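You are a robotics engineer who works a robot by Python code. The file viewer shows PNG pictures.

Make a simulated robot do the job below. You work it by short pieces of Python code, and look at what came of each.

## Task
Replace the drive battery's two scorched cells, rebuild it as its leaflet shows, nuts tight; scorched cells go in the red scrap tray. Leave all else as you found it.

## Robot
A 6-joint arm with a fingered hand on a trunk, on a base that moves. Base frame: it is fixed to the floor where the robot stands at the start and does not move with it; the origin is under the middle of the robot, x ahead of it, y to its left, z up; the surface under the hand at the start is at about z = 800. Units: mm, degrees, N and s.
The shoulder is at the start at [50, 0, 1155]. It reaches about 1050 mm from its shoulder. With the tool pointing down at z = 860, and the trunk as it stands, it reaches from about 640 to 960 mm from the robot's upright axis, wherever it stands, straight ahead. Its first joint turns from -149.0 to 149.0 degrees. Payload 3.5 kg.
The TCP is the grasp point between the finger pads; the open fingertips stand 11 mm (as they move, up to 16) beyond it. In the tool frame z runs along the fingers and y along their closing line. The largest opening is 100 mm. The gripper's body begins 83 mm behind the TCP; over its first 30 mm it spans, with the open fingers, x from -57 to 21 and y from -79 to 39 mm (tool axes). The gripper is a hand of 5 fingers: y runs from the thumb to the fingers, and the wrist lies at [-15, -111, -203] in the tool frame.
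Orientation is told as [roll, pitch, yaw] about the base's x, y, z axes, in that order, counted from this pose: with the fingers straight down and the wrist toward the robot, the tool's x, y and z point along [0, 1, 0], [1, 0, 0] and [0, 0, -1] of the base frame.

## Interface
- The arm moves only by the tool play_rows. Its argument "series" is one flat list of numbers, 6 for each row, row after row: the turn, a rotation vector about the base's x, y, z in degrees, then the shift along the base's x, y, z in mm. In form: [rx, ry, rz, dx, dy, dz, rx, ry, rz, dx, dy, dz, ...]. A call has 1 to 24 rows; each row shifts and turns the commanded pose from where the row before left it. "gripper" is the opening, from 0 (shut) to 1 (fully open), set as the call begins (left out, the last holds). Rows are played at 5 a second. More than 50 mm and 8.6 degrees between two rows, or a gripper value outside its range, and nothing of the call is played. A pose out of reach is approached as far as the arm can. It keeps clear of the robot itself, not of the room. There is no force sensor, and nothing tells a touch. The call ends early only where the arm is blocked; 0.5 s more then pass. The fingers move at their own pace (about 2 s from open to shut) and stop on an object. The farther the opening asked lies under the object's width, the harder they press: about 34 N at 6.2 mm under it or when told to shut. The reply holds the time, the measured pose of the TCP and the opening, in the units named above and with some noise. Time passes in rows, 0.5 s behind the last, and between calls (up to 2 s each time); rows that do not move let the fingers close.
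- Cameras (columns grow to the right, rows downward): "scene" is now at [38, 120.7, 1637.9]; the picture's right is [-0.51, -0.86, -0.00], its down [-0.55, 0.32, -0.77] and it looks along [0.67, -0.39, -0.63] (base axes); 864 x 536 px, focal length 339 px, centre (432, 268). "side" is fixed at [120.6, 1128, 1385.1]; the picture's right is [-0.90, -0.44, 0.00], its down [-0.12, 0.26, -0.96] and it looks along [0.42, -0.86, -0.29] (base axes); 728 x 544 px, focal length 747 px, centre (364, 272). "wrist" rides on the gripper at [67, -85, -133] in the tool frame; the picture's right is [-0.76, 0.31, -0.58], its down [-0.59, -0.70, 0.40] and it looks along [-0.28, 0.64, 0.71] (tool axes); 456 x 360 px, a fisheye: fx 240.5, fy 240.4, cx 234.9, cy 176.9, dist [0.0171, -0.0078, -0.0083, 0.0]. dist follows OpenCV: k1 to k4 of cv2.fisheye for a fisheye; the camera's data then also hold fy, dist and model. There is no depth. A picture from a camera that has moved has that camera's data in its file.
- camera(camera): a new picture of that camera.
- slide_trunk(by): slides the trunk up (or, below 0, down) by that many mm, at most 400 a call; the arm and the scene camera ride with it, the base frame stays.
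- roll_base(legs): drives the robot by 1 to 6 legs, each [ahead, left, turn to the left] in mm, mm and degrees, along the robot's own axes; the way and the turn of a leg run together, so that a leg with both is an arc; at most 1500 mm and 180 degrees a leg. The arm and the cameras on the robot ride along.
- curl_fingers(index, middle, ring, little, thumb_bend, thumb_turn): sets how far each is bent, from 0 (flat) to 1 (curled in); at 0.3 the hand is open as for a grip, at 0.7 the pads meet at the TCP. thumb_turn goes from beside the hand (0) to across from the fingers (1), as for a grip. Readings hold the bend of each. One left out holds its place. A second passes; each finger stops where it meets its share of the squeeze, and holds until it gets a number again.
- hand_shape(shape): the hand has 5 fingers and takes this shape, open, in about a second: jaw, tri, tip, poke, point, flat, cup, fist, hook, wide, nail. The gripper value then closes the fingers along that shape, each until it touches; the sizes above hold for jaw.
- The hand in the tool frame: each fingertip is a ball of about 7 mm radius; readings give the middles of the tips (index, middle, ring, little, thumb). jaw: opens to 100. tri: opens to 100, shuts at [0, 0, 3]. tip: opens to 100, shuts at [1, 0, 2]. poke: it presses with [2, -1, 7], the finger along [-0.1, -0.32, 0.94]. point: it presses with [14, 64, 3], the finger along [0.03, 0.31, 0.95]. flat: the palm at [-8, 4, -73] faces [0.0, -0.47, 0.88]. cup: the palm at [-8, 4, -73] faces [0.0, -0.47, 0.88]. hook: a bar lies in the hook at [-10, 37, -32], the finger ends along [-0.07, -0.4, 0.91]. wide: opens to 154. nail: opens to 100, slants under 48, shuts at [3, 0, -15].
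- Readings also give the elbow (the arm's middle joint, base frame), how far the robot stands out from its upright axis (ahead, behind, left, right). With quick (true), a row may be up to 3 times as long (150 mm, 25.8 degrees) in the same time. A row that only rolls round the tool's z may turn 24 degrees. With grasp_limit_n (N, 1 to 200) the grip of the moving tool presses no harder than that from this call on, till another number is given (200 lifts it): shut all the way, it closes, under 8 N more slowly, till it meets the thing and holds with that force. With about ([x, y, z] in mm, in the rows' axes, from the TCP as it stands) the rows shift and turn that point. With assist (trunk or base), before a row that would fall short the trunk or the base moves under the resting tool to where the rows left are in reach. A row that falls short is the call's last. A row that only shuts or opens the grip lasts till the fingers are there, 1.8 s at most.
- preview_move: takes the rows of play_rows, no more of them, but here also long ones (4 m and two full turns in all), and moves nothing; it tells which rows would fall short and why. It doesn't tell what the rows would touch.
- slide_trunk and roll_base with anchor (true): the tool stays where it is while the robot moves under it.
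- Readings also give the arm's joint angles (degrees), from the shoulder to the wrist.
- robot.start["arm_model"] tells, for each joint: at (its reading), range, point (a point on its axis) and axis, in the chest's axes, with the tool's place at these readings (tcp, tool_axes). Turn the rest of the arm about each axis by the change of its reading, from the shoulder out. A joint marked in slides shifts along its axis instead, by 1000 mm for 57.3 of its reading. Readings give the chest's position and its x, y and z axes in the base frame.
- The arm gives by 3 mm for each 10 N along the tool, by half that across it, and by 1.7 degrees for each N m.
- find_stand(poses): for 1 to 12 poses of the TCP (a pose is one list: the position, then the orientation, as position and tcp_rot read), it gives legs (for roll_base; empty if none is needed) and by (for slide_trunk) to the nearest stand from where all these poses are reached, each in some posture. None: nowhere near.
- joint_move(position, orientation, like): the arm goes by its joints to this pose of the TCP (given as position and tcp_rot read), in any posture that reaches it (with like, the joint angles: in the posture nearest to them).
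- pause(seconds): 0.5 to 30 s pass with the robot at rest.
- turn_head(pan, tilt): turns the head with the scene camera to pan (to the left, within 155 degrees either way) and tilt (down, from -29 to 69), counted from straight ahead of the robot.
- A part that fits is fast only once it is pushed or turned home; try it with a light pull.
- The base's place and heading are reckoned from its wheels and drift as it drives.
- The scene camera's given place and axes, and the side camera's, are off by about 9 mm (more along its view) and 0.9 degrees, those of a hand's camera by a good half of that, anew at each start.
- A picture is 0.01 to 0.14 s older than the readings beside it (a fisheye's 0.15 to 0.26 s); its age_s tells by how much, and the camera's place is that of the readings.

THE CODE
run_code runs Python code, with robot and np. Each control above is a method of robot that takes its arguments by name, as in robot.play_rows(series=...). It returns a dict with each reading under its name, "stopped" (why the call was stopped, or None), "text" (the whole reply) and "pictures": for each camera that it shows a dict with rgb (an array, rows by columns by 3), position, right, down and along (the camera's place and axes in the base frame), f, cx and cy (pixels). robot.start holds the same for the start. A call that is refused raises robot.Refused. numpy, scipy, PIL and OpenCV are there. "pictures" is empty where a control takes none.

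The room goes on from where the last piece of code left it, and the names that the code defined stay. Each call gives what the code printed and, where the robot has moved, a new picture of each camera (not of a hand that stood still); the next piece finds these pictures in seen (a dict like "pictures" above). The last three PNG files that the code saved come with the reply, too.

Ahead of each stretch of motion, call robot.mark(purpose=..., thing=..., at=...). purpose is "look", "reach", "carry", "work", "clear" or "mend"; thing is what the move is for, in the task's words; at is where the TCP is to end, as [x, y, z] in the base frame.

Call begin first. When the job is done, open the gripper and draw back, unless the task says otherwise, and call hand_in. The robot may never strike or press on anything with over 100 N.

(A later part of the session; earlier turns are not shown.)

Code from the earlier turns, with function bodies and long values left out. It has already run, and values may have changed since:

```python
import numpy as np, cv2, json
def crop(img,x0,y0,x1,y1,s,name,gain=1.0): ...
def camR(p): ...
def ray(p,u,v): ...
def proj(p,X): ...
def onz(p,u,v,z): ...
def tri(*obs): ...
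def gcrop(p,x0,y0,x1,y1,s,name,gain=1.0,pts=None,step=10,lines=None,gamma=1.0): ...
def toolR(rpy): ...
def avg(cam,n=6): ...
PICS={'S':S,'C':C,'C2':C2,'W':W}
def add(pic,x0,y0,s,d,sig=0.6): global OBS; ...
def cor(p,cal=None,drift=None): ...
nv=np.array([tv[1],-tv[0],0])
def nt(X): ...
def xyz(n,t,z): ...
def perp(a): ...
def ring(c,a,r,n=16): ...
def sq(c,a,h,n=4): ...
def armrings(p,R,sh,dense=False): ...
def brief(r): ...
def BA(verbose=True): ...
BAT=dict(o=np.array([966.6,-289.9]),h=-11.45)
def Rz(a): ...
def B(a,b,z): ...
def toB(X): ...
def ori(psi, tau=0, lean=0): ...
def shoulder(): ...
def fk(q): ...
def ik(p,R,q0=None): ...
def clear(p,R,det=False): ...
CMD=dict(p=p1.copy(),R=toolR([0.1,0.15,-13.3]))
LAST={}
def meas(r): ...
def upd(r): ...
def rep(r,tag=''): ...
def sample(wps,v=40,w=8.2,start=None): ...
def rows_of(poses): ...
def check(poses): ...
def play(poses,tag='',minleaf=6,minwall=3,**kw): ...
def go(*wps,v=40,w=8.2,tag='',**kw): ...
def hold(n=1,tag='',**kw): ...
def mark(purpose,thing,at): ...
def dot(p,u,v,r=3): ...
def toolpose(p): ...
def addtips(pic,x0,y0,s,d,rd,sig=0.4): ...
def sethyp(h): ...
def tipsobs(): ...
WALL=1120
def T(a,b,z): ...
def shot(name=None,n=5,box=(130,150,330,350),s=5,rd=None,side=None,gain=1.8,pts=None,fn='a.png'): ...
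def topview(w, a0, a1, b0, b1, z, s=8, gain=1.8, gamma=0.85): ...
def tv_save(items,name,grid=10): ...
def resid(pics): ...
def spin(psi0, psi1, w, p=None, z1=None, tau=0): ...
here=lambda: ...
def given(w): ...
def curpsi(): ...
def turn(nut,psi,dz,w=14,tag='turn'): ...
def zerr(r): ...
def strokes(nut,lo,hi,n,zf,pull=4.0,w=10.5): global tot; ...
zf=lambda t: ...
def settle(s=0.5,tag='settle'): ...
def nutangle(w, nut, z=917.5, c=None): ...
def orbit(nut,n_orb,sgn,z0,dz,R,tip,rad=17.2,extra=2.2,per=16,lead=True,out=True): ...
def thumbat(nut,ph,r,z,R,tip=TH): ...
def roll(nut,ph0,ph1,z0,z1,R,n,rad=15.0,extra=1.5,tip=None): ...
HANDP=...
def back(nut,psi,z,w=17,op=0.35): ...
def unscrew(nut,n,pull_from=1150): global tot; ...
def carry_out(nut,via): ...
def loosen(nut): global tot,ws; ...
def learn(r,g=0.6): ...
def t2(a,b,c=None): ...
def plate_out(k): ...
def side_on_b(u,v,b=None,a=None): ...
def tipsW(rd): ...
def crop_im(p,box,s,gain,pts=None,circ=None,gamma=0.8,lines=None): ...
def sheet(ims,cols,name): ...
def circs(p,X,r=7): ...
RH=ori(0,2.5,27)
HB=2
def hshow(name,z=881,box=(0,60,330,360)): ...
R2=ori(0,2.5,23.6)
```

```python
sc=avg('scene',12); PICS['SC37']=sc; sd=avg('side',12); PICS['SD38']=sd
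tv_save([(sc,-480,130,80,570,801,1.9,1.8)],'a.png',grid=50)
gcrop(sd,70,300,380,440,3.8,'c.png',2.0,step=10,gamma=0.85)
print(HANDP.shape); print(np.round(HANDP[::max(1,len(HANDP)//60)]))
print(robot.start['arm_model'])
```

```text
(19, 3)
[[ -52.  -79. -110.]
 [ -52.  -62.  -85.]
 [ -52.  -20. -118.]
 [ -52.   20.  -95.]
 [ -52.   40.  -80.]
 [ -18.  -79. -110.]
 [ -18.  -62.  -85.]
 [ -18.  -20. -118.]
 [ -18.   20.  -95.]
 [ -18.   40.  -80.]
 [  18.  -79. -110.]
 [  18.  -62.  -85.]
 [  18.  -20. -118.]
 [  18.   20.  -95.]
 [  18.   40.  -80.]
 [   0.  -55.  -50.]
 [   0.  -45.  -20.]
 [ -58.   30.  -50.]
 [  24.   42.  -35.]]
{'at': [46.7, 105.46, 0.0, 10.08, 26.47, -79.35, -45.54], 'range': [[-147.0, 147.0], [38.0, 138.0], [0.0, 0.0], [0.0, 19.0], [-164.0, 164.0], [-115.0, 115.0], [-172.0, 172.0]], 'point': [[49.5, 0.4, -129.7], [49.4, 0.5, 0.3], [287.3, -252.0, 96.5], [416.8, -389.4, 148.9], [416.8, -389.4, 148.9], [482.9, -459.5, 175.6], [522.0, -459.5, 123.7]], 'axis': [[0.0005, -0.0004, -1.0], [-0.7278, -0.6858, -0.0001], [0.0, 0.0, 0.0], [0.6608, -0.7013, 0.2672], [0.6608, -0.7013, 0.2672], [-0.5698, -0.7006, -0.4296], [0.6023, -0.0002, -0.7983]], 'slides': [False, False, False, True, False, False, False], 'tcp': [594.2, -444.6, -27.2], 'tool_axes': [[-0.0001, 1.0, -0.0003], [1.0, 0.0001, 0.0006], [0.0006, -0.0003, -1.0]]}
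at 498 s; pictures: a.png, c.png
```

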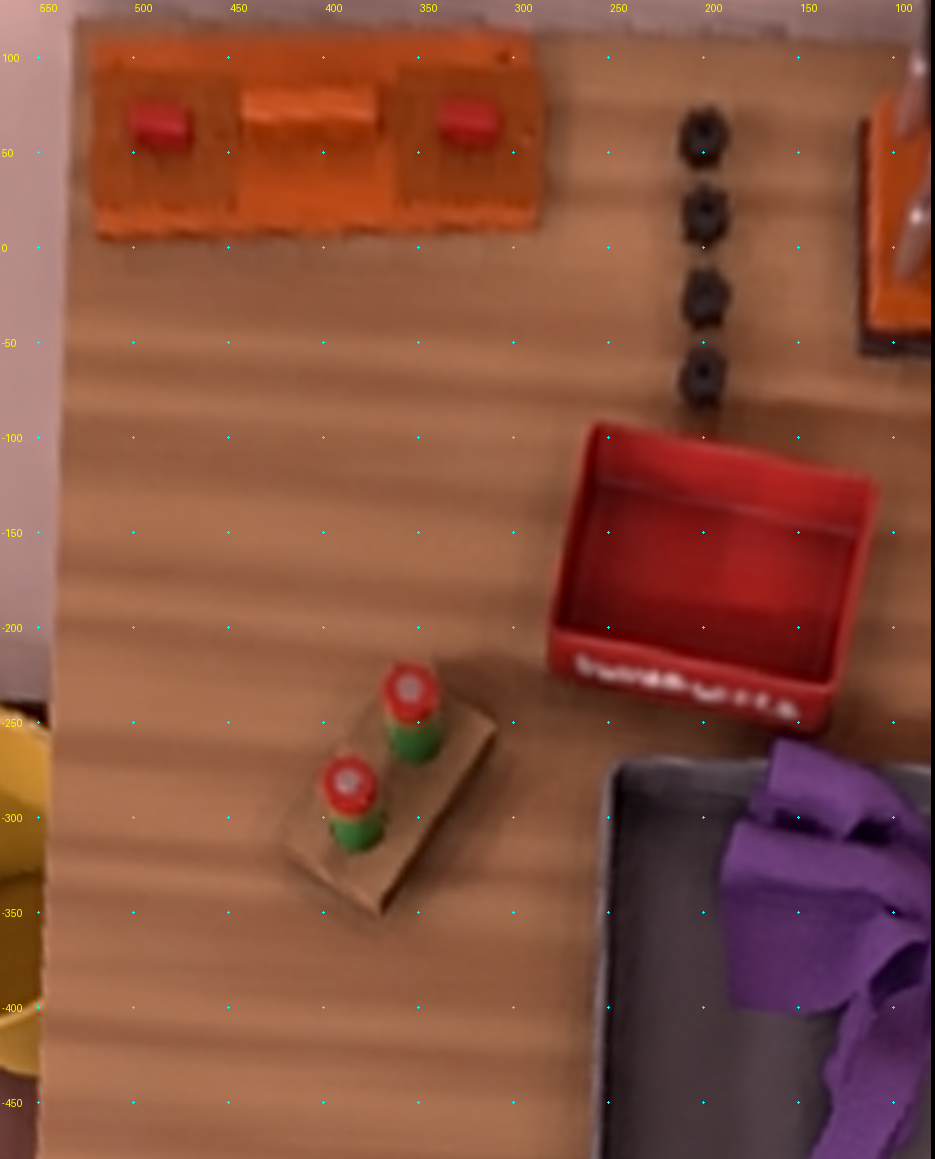

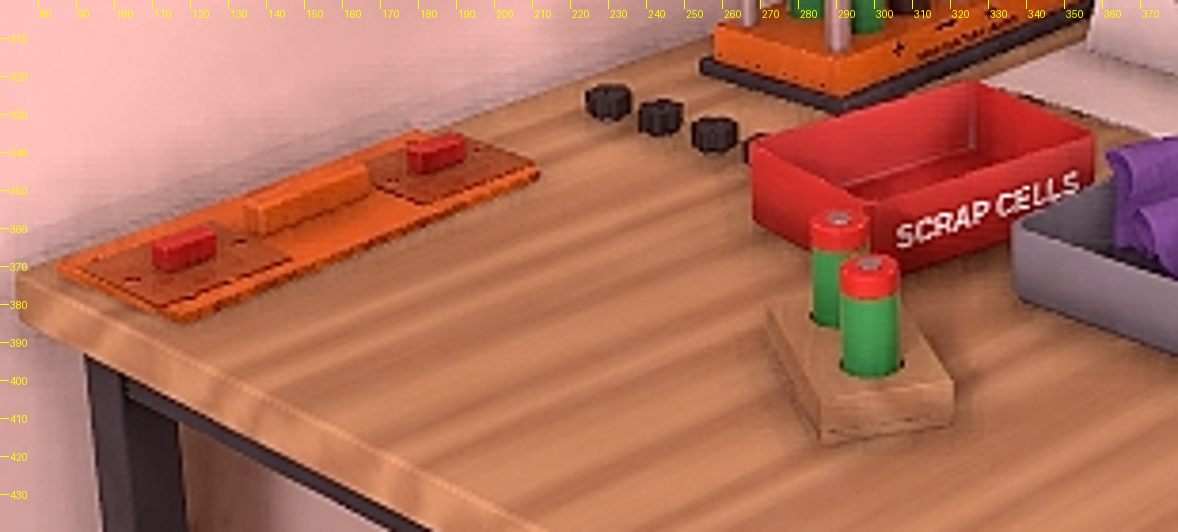

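```python
learn(LAST,1.0)
RHS=ori(90,2.5,29.6); HSP=(-47.5,452.5)
wps=[(B(-2,30,940),R2,20),(B(-20,170,942),ori(8,2.5,23.6),32),(B(-40,310,930),ori(45,2.5,25),32),(B(-47,430,885),ori(85,2.5,28.5),30),(B(*HSP,850),RHS,20),(B(*HSP,826),RHS,10)]
ps=sample(wps,w=7); print(check(ps))
# the holder's corners along the way
HC=np.array([R2.T@(B(a,b,z)-B(0.5,2,936.6)) for a in(-50,50) for b in(-115,115) for z in (931,)])
for p,R in ps:
    C=np.array([toB(p+R@c) for c in HC]); print(toB(p).round(),'zmin %.0f'%C[:,2].min(),'bmin %.0f'%C[:,1].min(),'amin %.0f'%C[:,0].min(),'wall %.0f'%(WALL-((p+HC@R.T)@nv).max()))
```

```text
{'n': 23, 'leaf': 33, 'wall': 70, 'table': 45, 'ext': (4.5, 8.7), 'q4': 37, 'q5': (-49, -37), 'q6': 100}
[ -0.  11. 938.] zmin 932 bmin -106 amin -51 wall 61
[ -2.  30. 940.] zmin 934 bmin -87 amin -53 wall 64
[ -6.  61. 940.] zmin 935 bmin -57 amin -60 wall 65
[-10.  92. 941.] zmin 935 bmin -28 amin -67 wall 66
[-14. 123. 941.] zmin 936 bmin 2 amin -75 wall 68
[-18. 154. 942.] zmin 936 bmin 31 amin -82 wall 70
[-22. 182. 941.] zmin 935 bmin 57 amin -93 wall 67
[-25. 208. 939.] zmin 932 bmin 81 amin -108 wall 60
[-29. 233. 937.] zmin 930 bmin 106 amin -122 wall 54
[-33. 259. 934.] zmin 927 bmin 133 amin -135 wall 49
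[-36. 285. 932.] zmin 924 bmin 162 amin -146 wall 46
[-40. 310. 930.] zmin 921 bmin 192 amin -156 wall 44
[-41. 331. 922.] zmin 913 bmin 219 amin -161 wall 42
[-42. 351. 915.] zmin 904 bmin 247 amin -165 wall 41
[-44. 371. 907.] zmin 895 bmin 277 amin -167 wall 42
[-45. 392. 899.] zmin 886 bmin 308 amin -167 wall 45
[-46. 412. 892.] zmin 877 bmin 340 amin -166 wall 49
[-47. 431. 883.] zmin 868 bmin 371 amin -163 wall 55
[-47. 442. 867.] zmin 850 bmin 386 amin -161 wall 57
[-47. 452. 850.] zmin 833 bmin 402 amin -159 wall 57
[-48. 452. 841.] zmin 823 bmin 402 amin -159 wall 57
[-48. 452. 831.] zmin 813 bmin 402 amin -159 wall 57
[-48. 452. 826.] zmin 809 bmin 402 amin -159 wall 57
at 498 s; pictures: none, as the robot has not moved
```

```python
mark('carry','cell holder',B(*HSP,817.5))
r=play(ps,'carry')
r=settle()
w=shot('H8',box=(0,0,456,360),s=2.4); sd=avg('side',10); PICS['SDH8']=sd
t=tipsW(LAST)[[0,1,4]]; print([toB(x).round(1) for x in t])
crop_im(sd,(80,300,270,420),6,2.2,circ=circs(sd,t)).save('c.png')
sheet([crop_im(PICS[k],b,5,2.2) for b in [(40,110,150,200),(180,130,290,220)] for k in ('H7','H8')],2,'b.png')
```

```text
carry t 503.3 B [-48.1 454.1 824.4] err [-0.6  1.6 -1.6] rot [ 0.2 -0.3 -0.1] open 98.5 chest 1214.8 
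settle t 503.8 B [-48.2 454.2 824.7] err [-0.7  1.7 -1.3] rot [ 0.2 -0.3 -0.1] open 98.4 chest 1214.8 
[array([-55.3, 510. , 817.8]), array([-37.6, 507.5, 823.8]), array([-48.5, 399. , 823.6])]
at 504 s; pictures: scene, wrist, side, a.png, c.png, b.png
```

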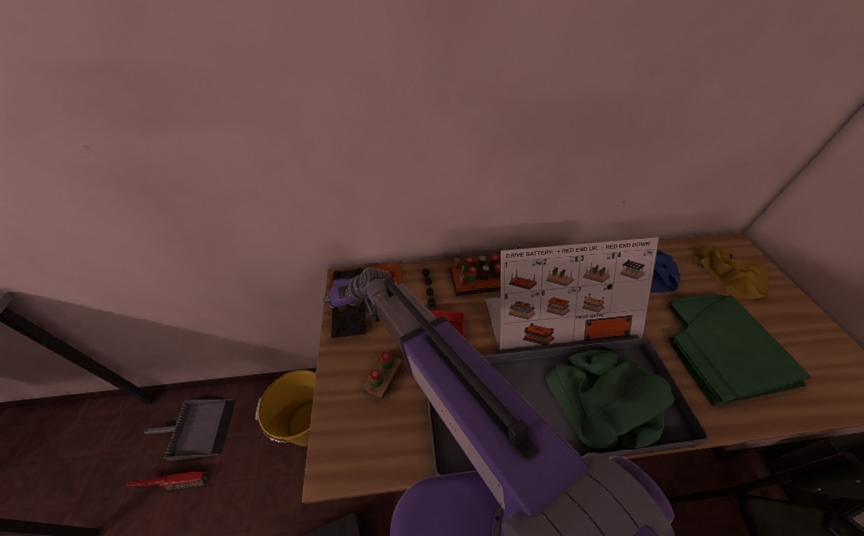

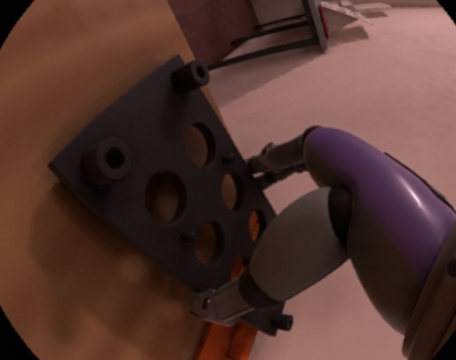

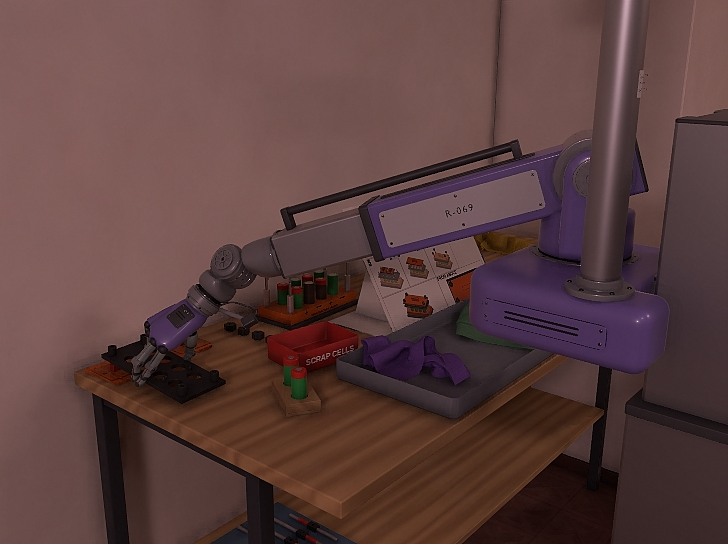

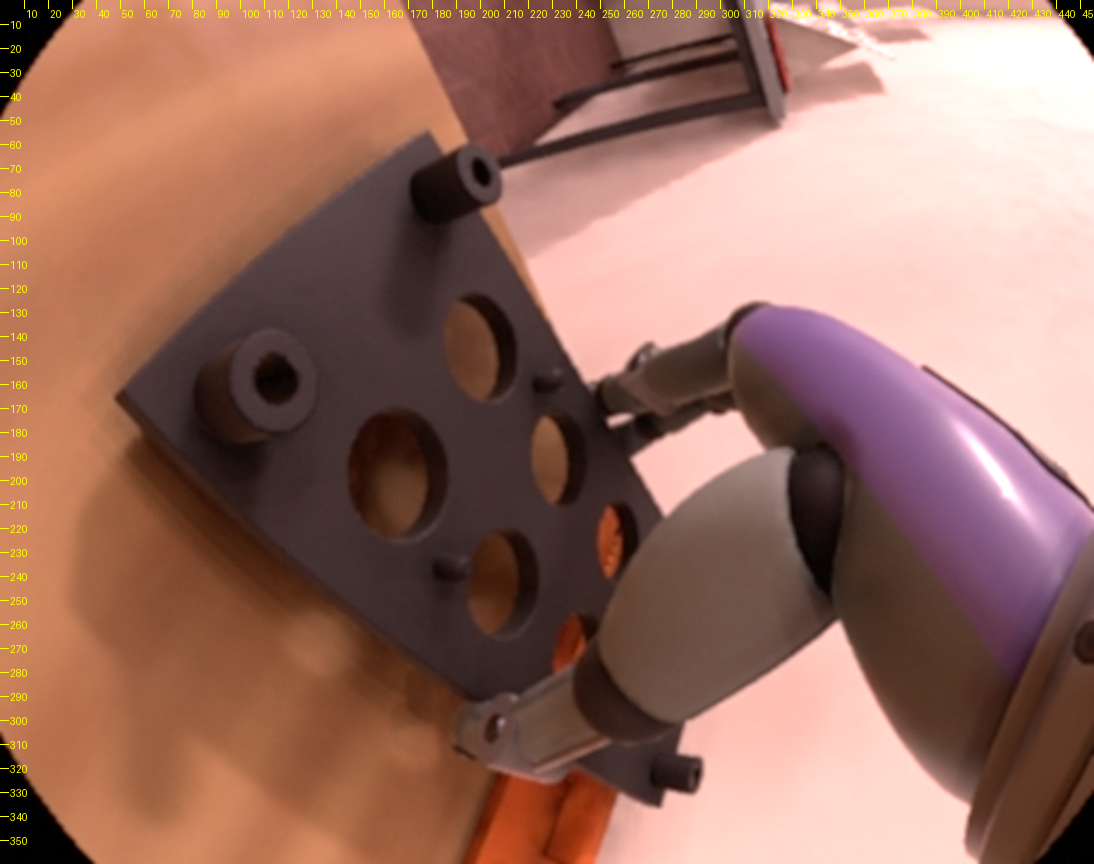

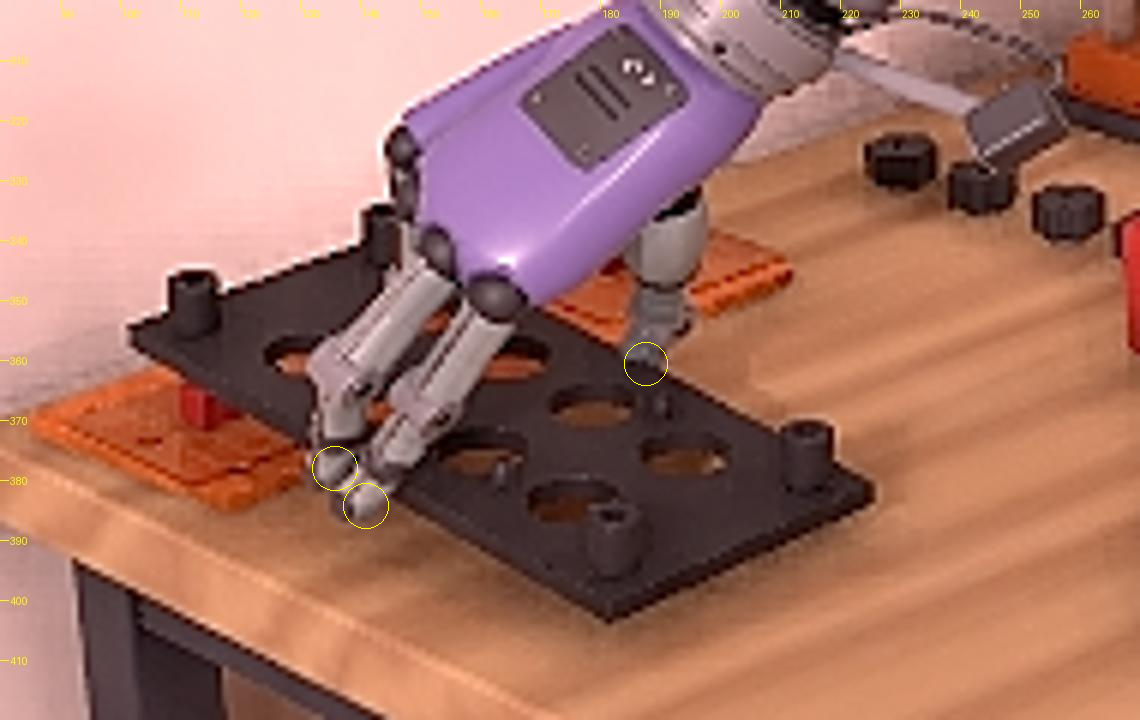

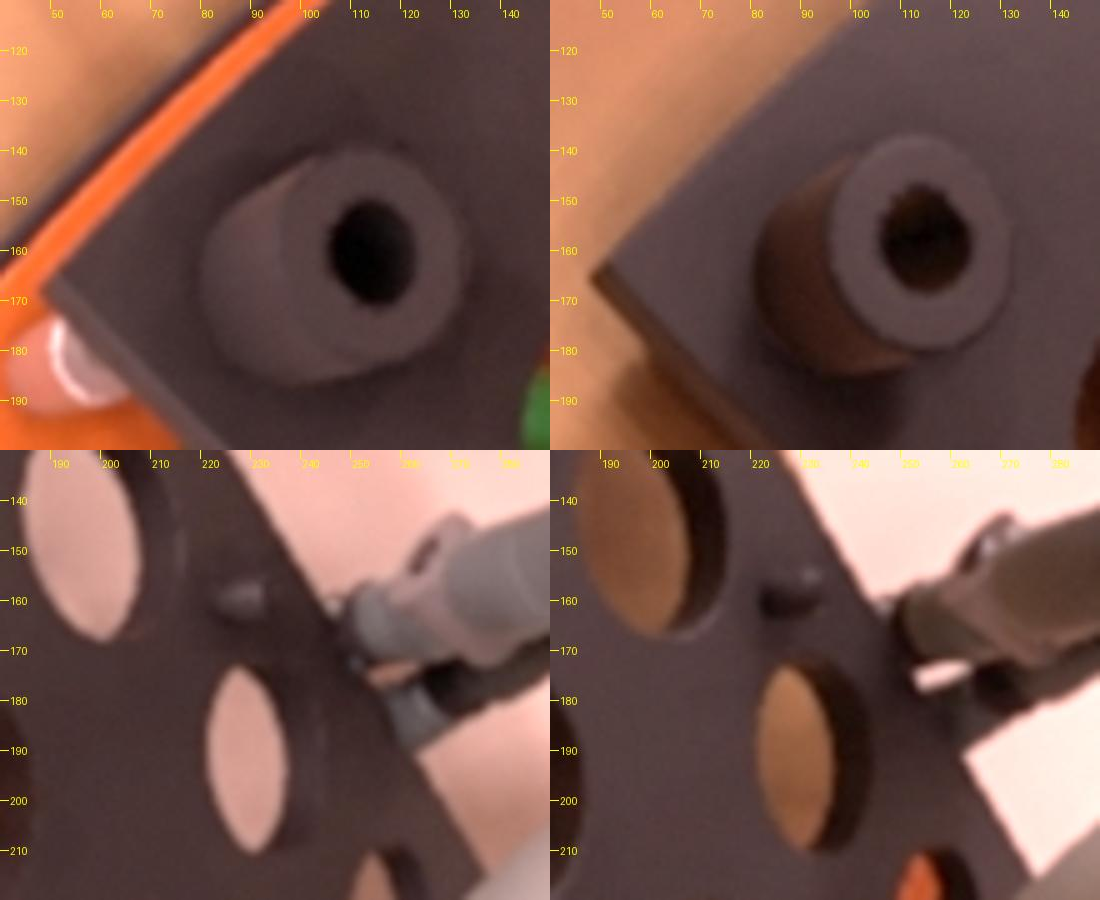

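```python
def onb(p,u,v,b):
    o,d=ray(p,u,v); o2=toB(o); d2=Rz(-BAT['h'])@d; return o2+d2*(b-o2[1])/d2[1]
def ona(p,u,v,a):
    o,d=ray(p,u,v); o2=toB(o); d2=Rz(-BAT['h'])@d; return o2+d2*(a-o2[0])/d2[0]
q=cor(PICS['SDH8'])
print(onb(q,181.7,403.8,503.5),onb(q,101.6,357.5,503.5),onb(q,225.6,383.6,403.5))
r=go((B(*HSP,818.3),RHS),v=2.5,tag='set')
r=settle()
w=shot('H9',box=(0,0,456,360),s=2.4); sd=avg('side',10); PICS['SDH9']=sd
t=tipsW(LAST)[[0,1,4]]; print([toB(x).round(1) for x in t])
crop_im(sd,(80,300,270,420),6,2.2,circ=circs(sd,t)).save('c.png')
sheet([crop_im(PICS[k],b,5,2.2) for b in [(40,110,150,200),(180,130,290,220)] for k in ('H8','H9')],2,'b.png')
```

```text
[-157.   503.5  808.5] [ 70.4 503.5 833.6] [-157.1  403.5  809.4]
set t 505.0 B [-47.5 455.5 818.9] err [-0.   3.   0.6] rot [ 0.4 -0.3 -0.1] open 98.4 chest 1214.9 
settle t 505.5 B [-47.9 455.5 818.7] err [-0.4  3.   0.4] rot [ 0.4 -0.2 -0.2] open 98.4 chest 1214.8 
[array([-53.2, 511.2, 812.8]), array([-35.8, 510. , 818.4]), array([-47.8, 400.2, 816.9])]
at 506 s; pictures: scene, wrist, side, a.png, c.png, b.png
```

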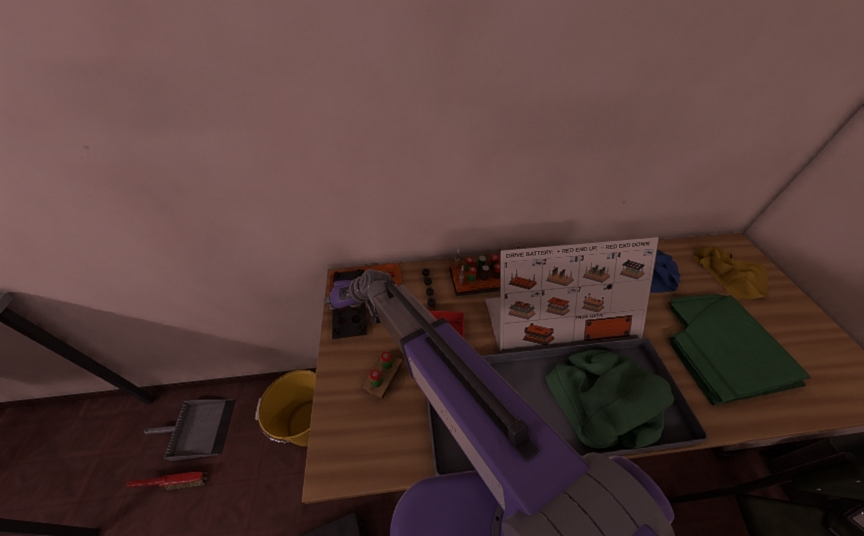

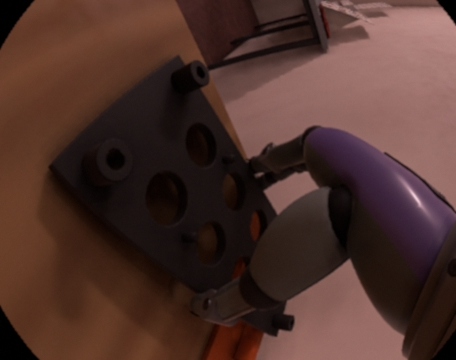

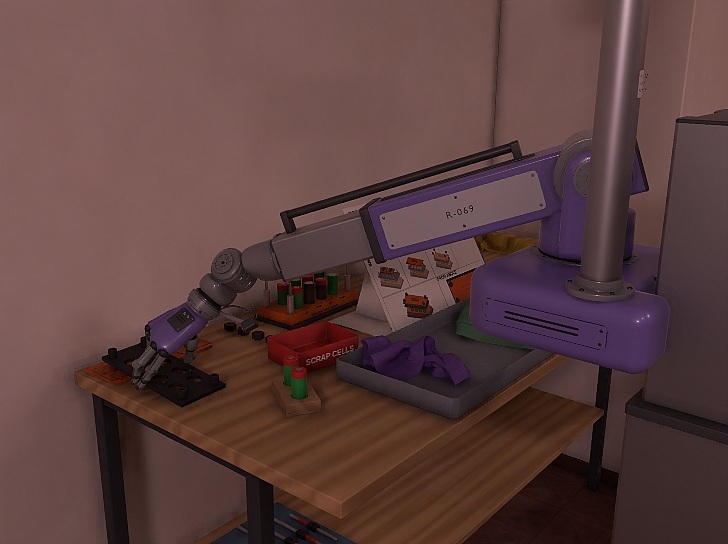

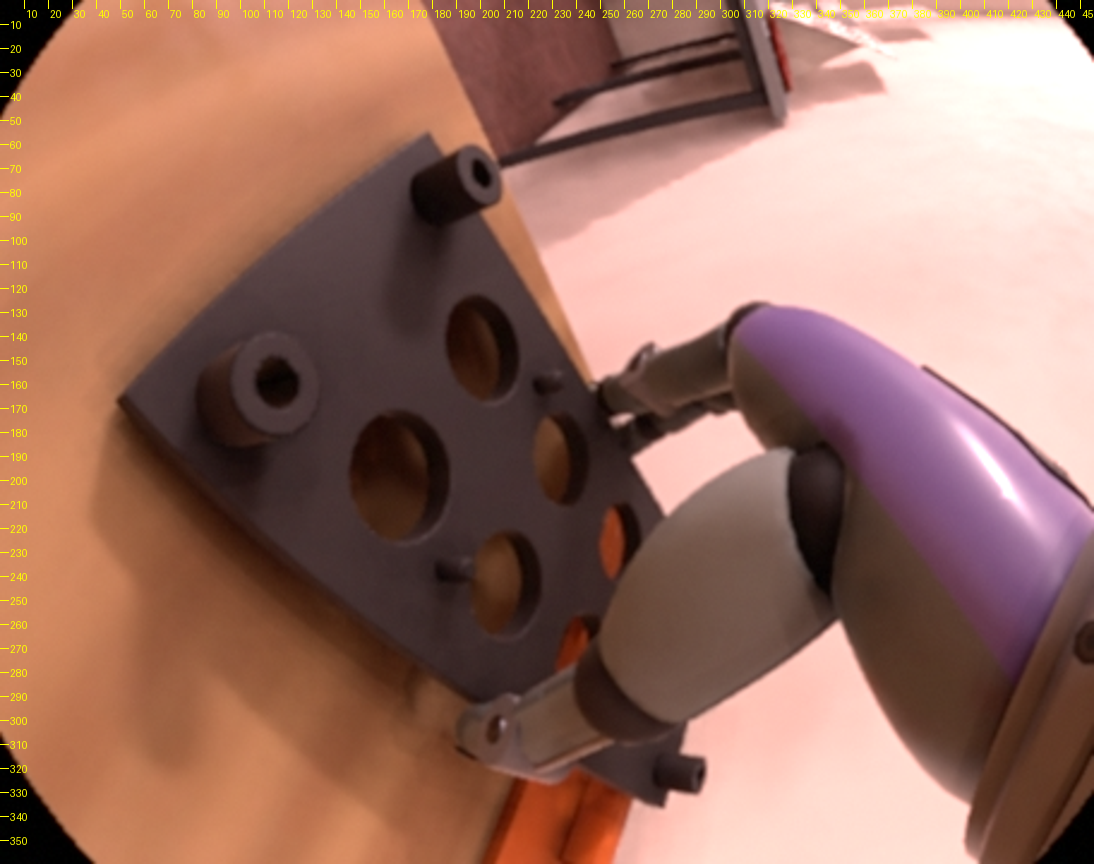

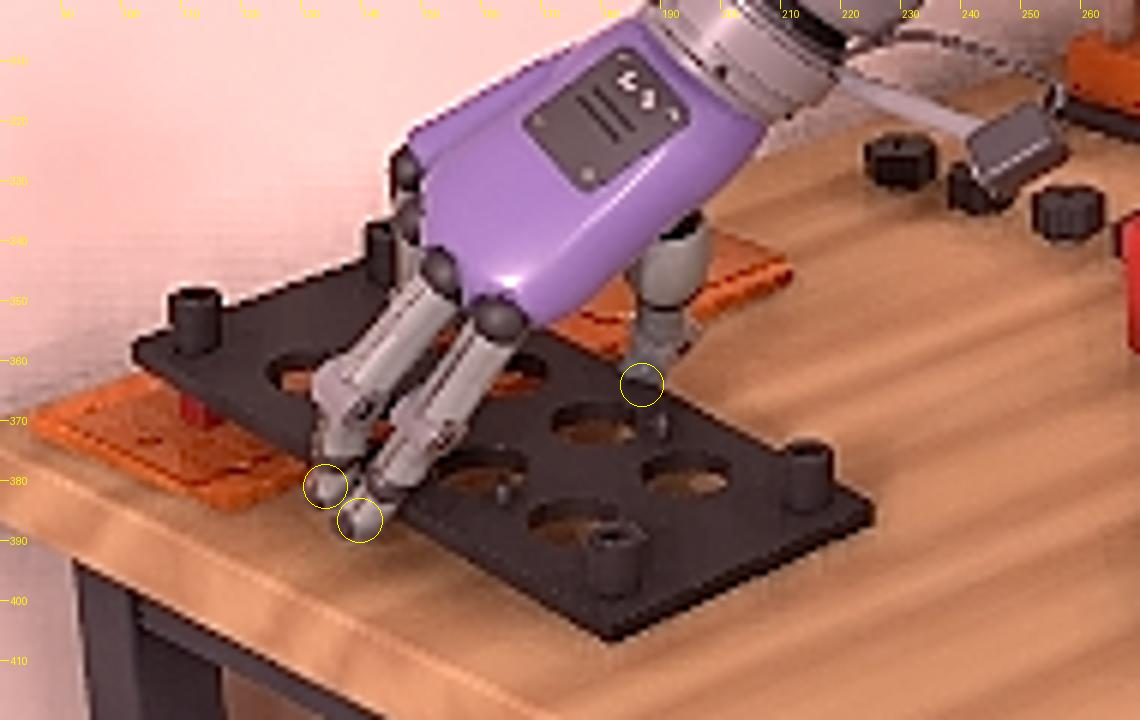

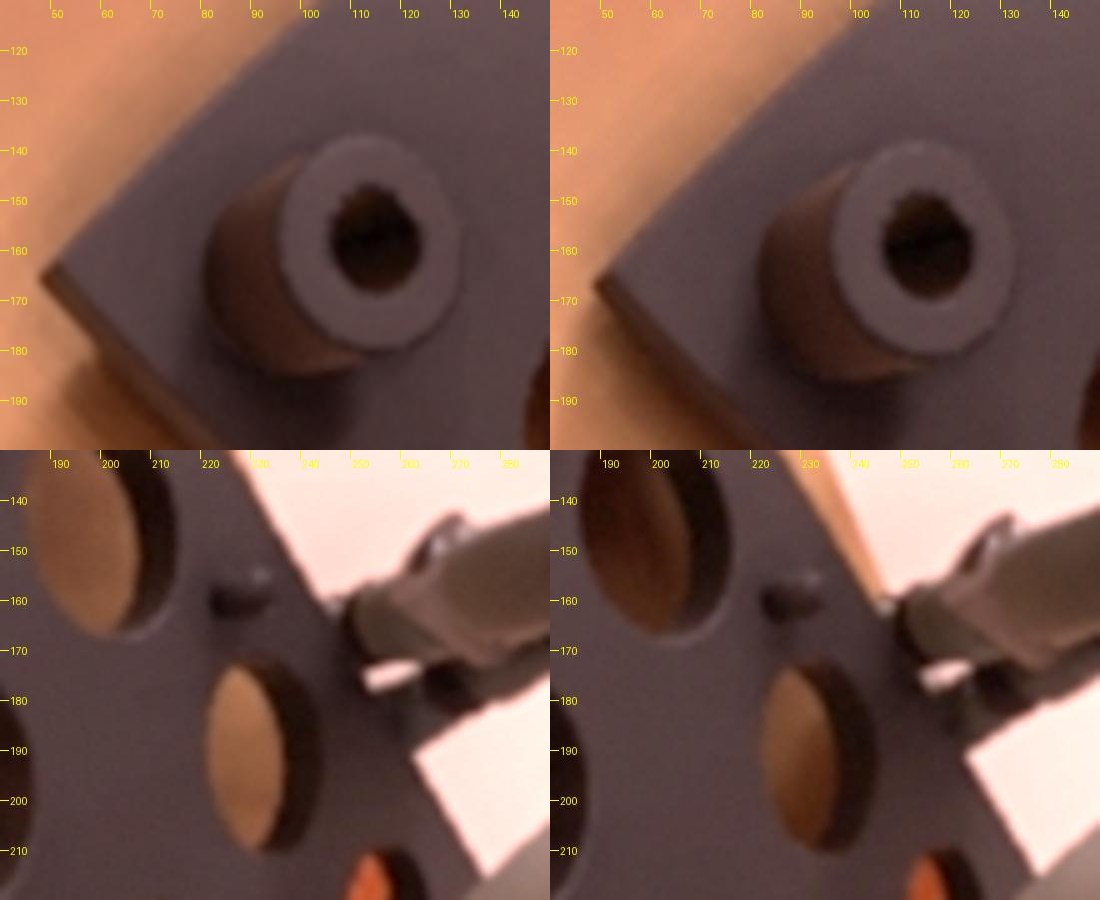

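```python
HREL=dict(cmd=(CMD['p'].copy(),CMD['R'].copy()),rd=dict(LAST))
mark('clear','cell holder',B(-47,430,890))
r=robot.curl_fingers(index=.23,middle=.23,thumb_bend=.15); rep(r,'open'); print(r['fingertips'])
w=shot('H10',box=None); PICS['SDH10']=avg('side',8); HREL['rd_open']=dict(LAST)
r=go((CMD['p']+[0,0,25],RHS,15),(B(-47,440,880),ori(84,2,26),25),tag='up')
r=robot.hand_shape(shape='tip'); rep(r,'tip'); print(r['fingertips'],r['bend'])
w=shot('T0',box=(0,0,456,360),s=2.4); sd=avg('side',10); PICS['SDT0']=sd
t=tipsW(LAST)
crop_im(sd,(80,260,270,420),6,2.2,circ=circs(sd,t)).save('c.png')
sheet([crop_im(PICS[k],b,5,2.2) for b in [(40,110,150,200),(180,130,290,220)] for k in ('H9','H10')],2,'b.png')
```

```text
open t 506.5 B [-47.4 454.1 817.1] err [ 0.1  1.6 -1.2] rot [ 0.2 -0.2 -0. ] open 114.1 chest 1214.8 
[[7.0, 65.8, -5.5], [-10.4, 69.1, 0.2], [-23.4, -19.4, -54.9], [-31.3, -16.6, -62.7], [-4.1, -62.4, 1.1]]
up t 508.0 B [-46.6 441.4 879.1] err [ 0.4  1.4 -0.9] rot [-0.  -0.3 -0.1] open 113.8 chest 1214.8 
tip t 508.9 B [-47.1 441.3 879. ] err [-0.1  1.3 -1. ] rot [-0.  -0.3  0. ] open 100.1 chest 1214.8 
[[1.0, 55.3, -0.9], [-9.7, -9.0, -25.7], [-22.7, -18.4, -44.9], [-32.9, -17.1, -51.9], [-0.1, -57.6, 3.5]] [0.31, 0.87, 0.96, 0.98, 0.29, 0.98]
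at 509 s; pictures: scene, wrist, side, a.png, c.png, b.png
```

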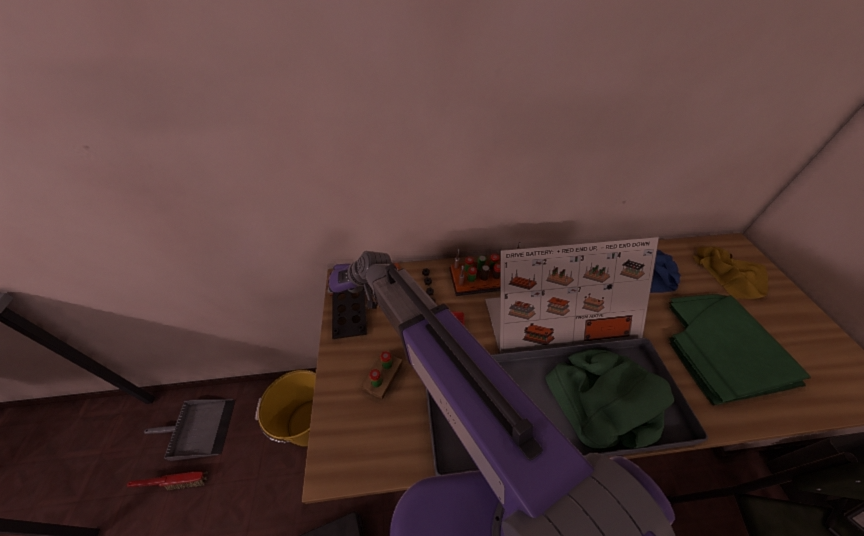

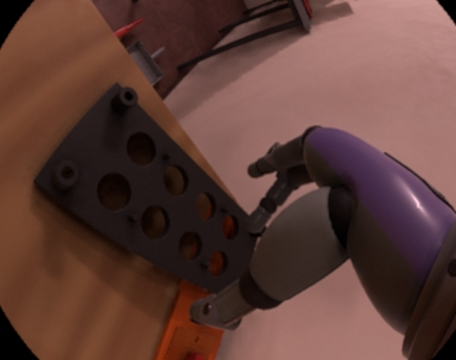

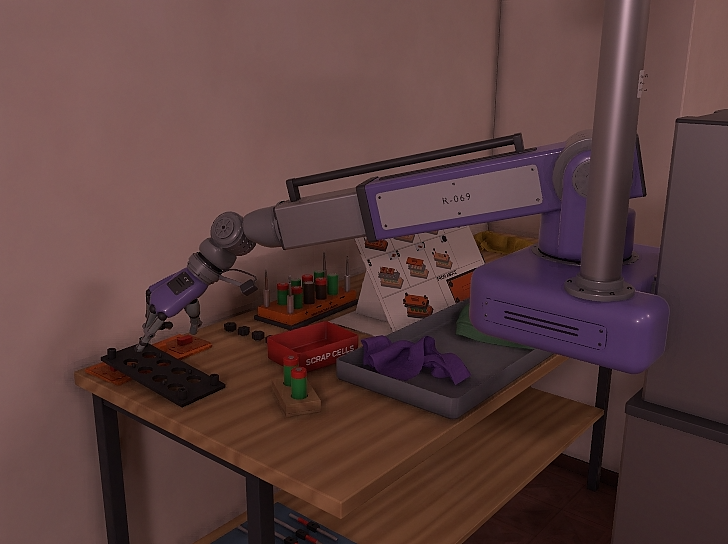

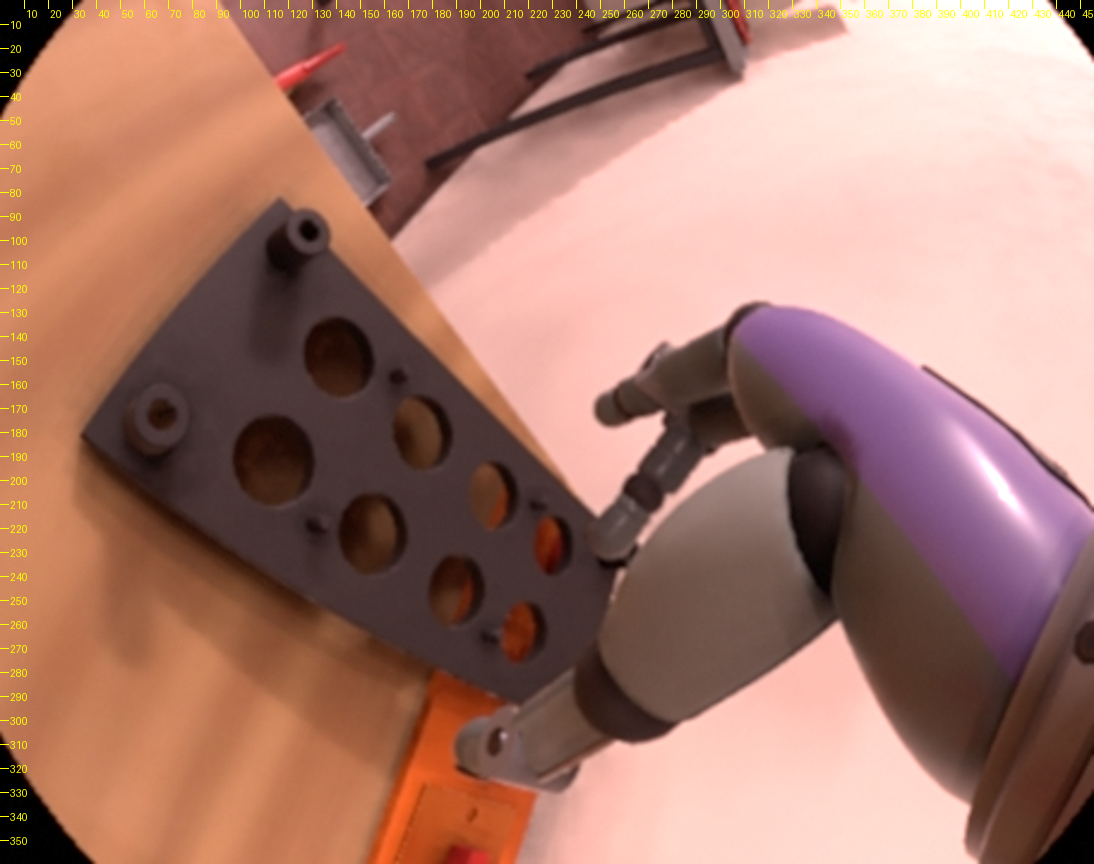

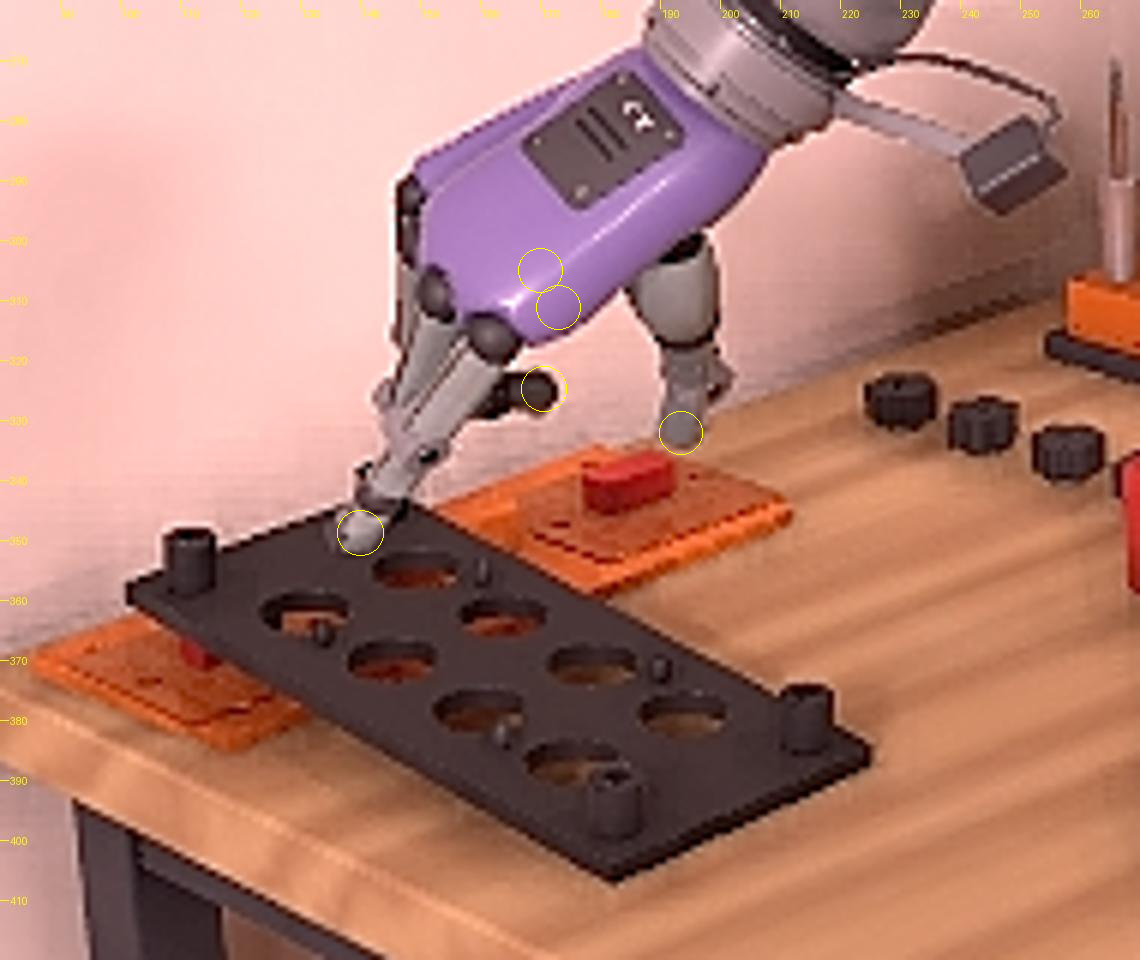

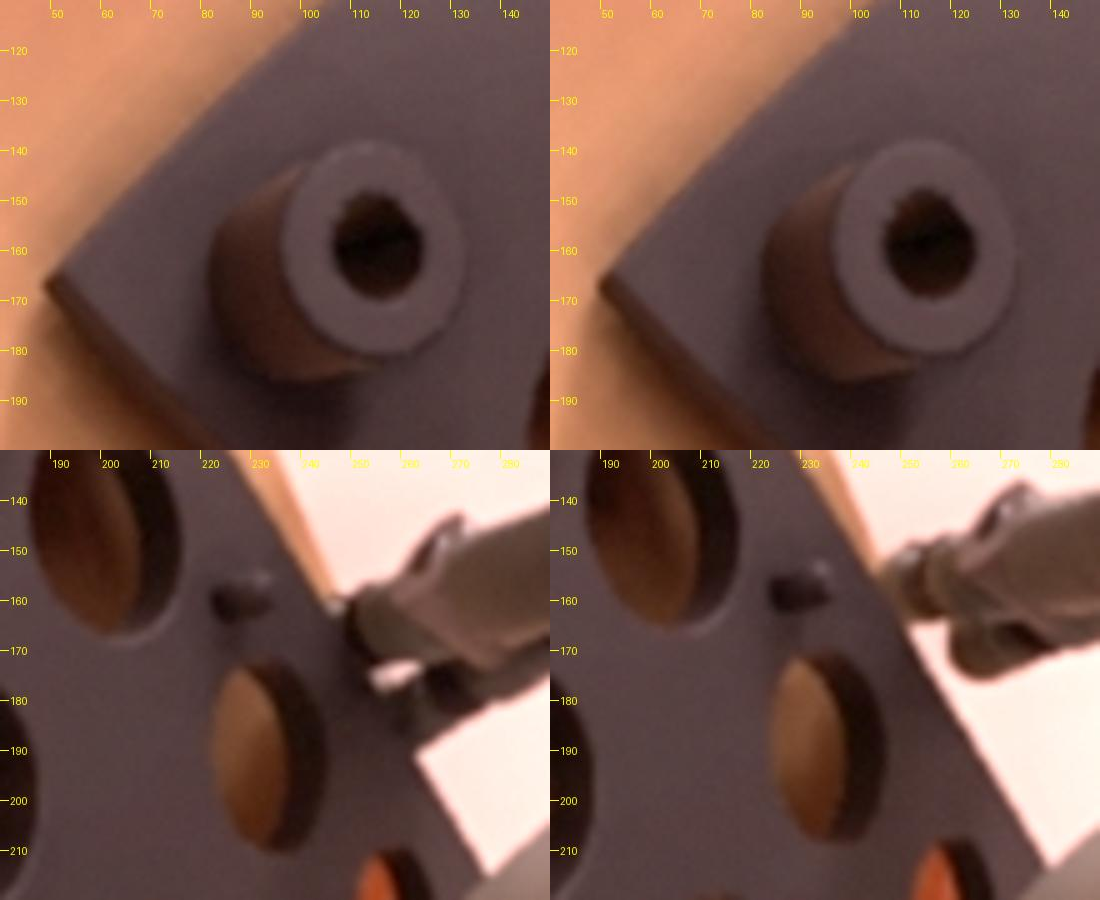

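```python
for b in (21,-21):
  for psi in (-45,-55,-135):
    print(b,psi,[(l,clear(B(-21,b,872),ori(psi,0,l))['leaf'],clear(B(-21,b,872),ori(psi,0,l))['wall']) for l in ((0,8,14,20) if psi>-90 else (0,-8,-14))])
sd=PICS['SDT0']
pts=[B(a,b,880.5) for a in(-21,21) for b in(63,21,-21,-63)]
crop_im(sd,(252,245,362,330),10,2.2,pts=proj(cor(sd),np.array(pts))).save('c.png')
sc=avg('scene',10); PICS['SC38']=sc
crop_im(sc,(440,235,520,305),12,2.2,pts=proj(cor(sc),np.array(pts))).save('b.png')
crop_im(sc,(495,232,665,355),7,1.6).save('a.png')
```

```text
21 -45 [(0, 17, 88), (8, 44, 85), (14, 58, 81), (20, 71, 76)]
21 -55 [(0, 36, 91), (8, 55, 87), (14, 65, 82), (20, 73, 76)]
21 -135 [(0, 46, 10), (-8, 61, 25), (-14, 72, 37)]
-21 -45 [(0, 0, 87), (8, 11, 84), (14, 22, 80), (20, 34, 75)]
-21 -55 [(0, 8, 90), (8, 19, 86), (14, 29, 81), (20, 37, 75)]
-21 -135 [(0, 14, 8), (-8, 28, 23), (-14, 39, 35)]
at 509 s; pictures: c.png, b.png, a.png
```

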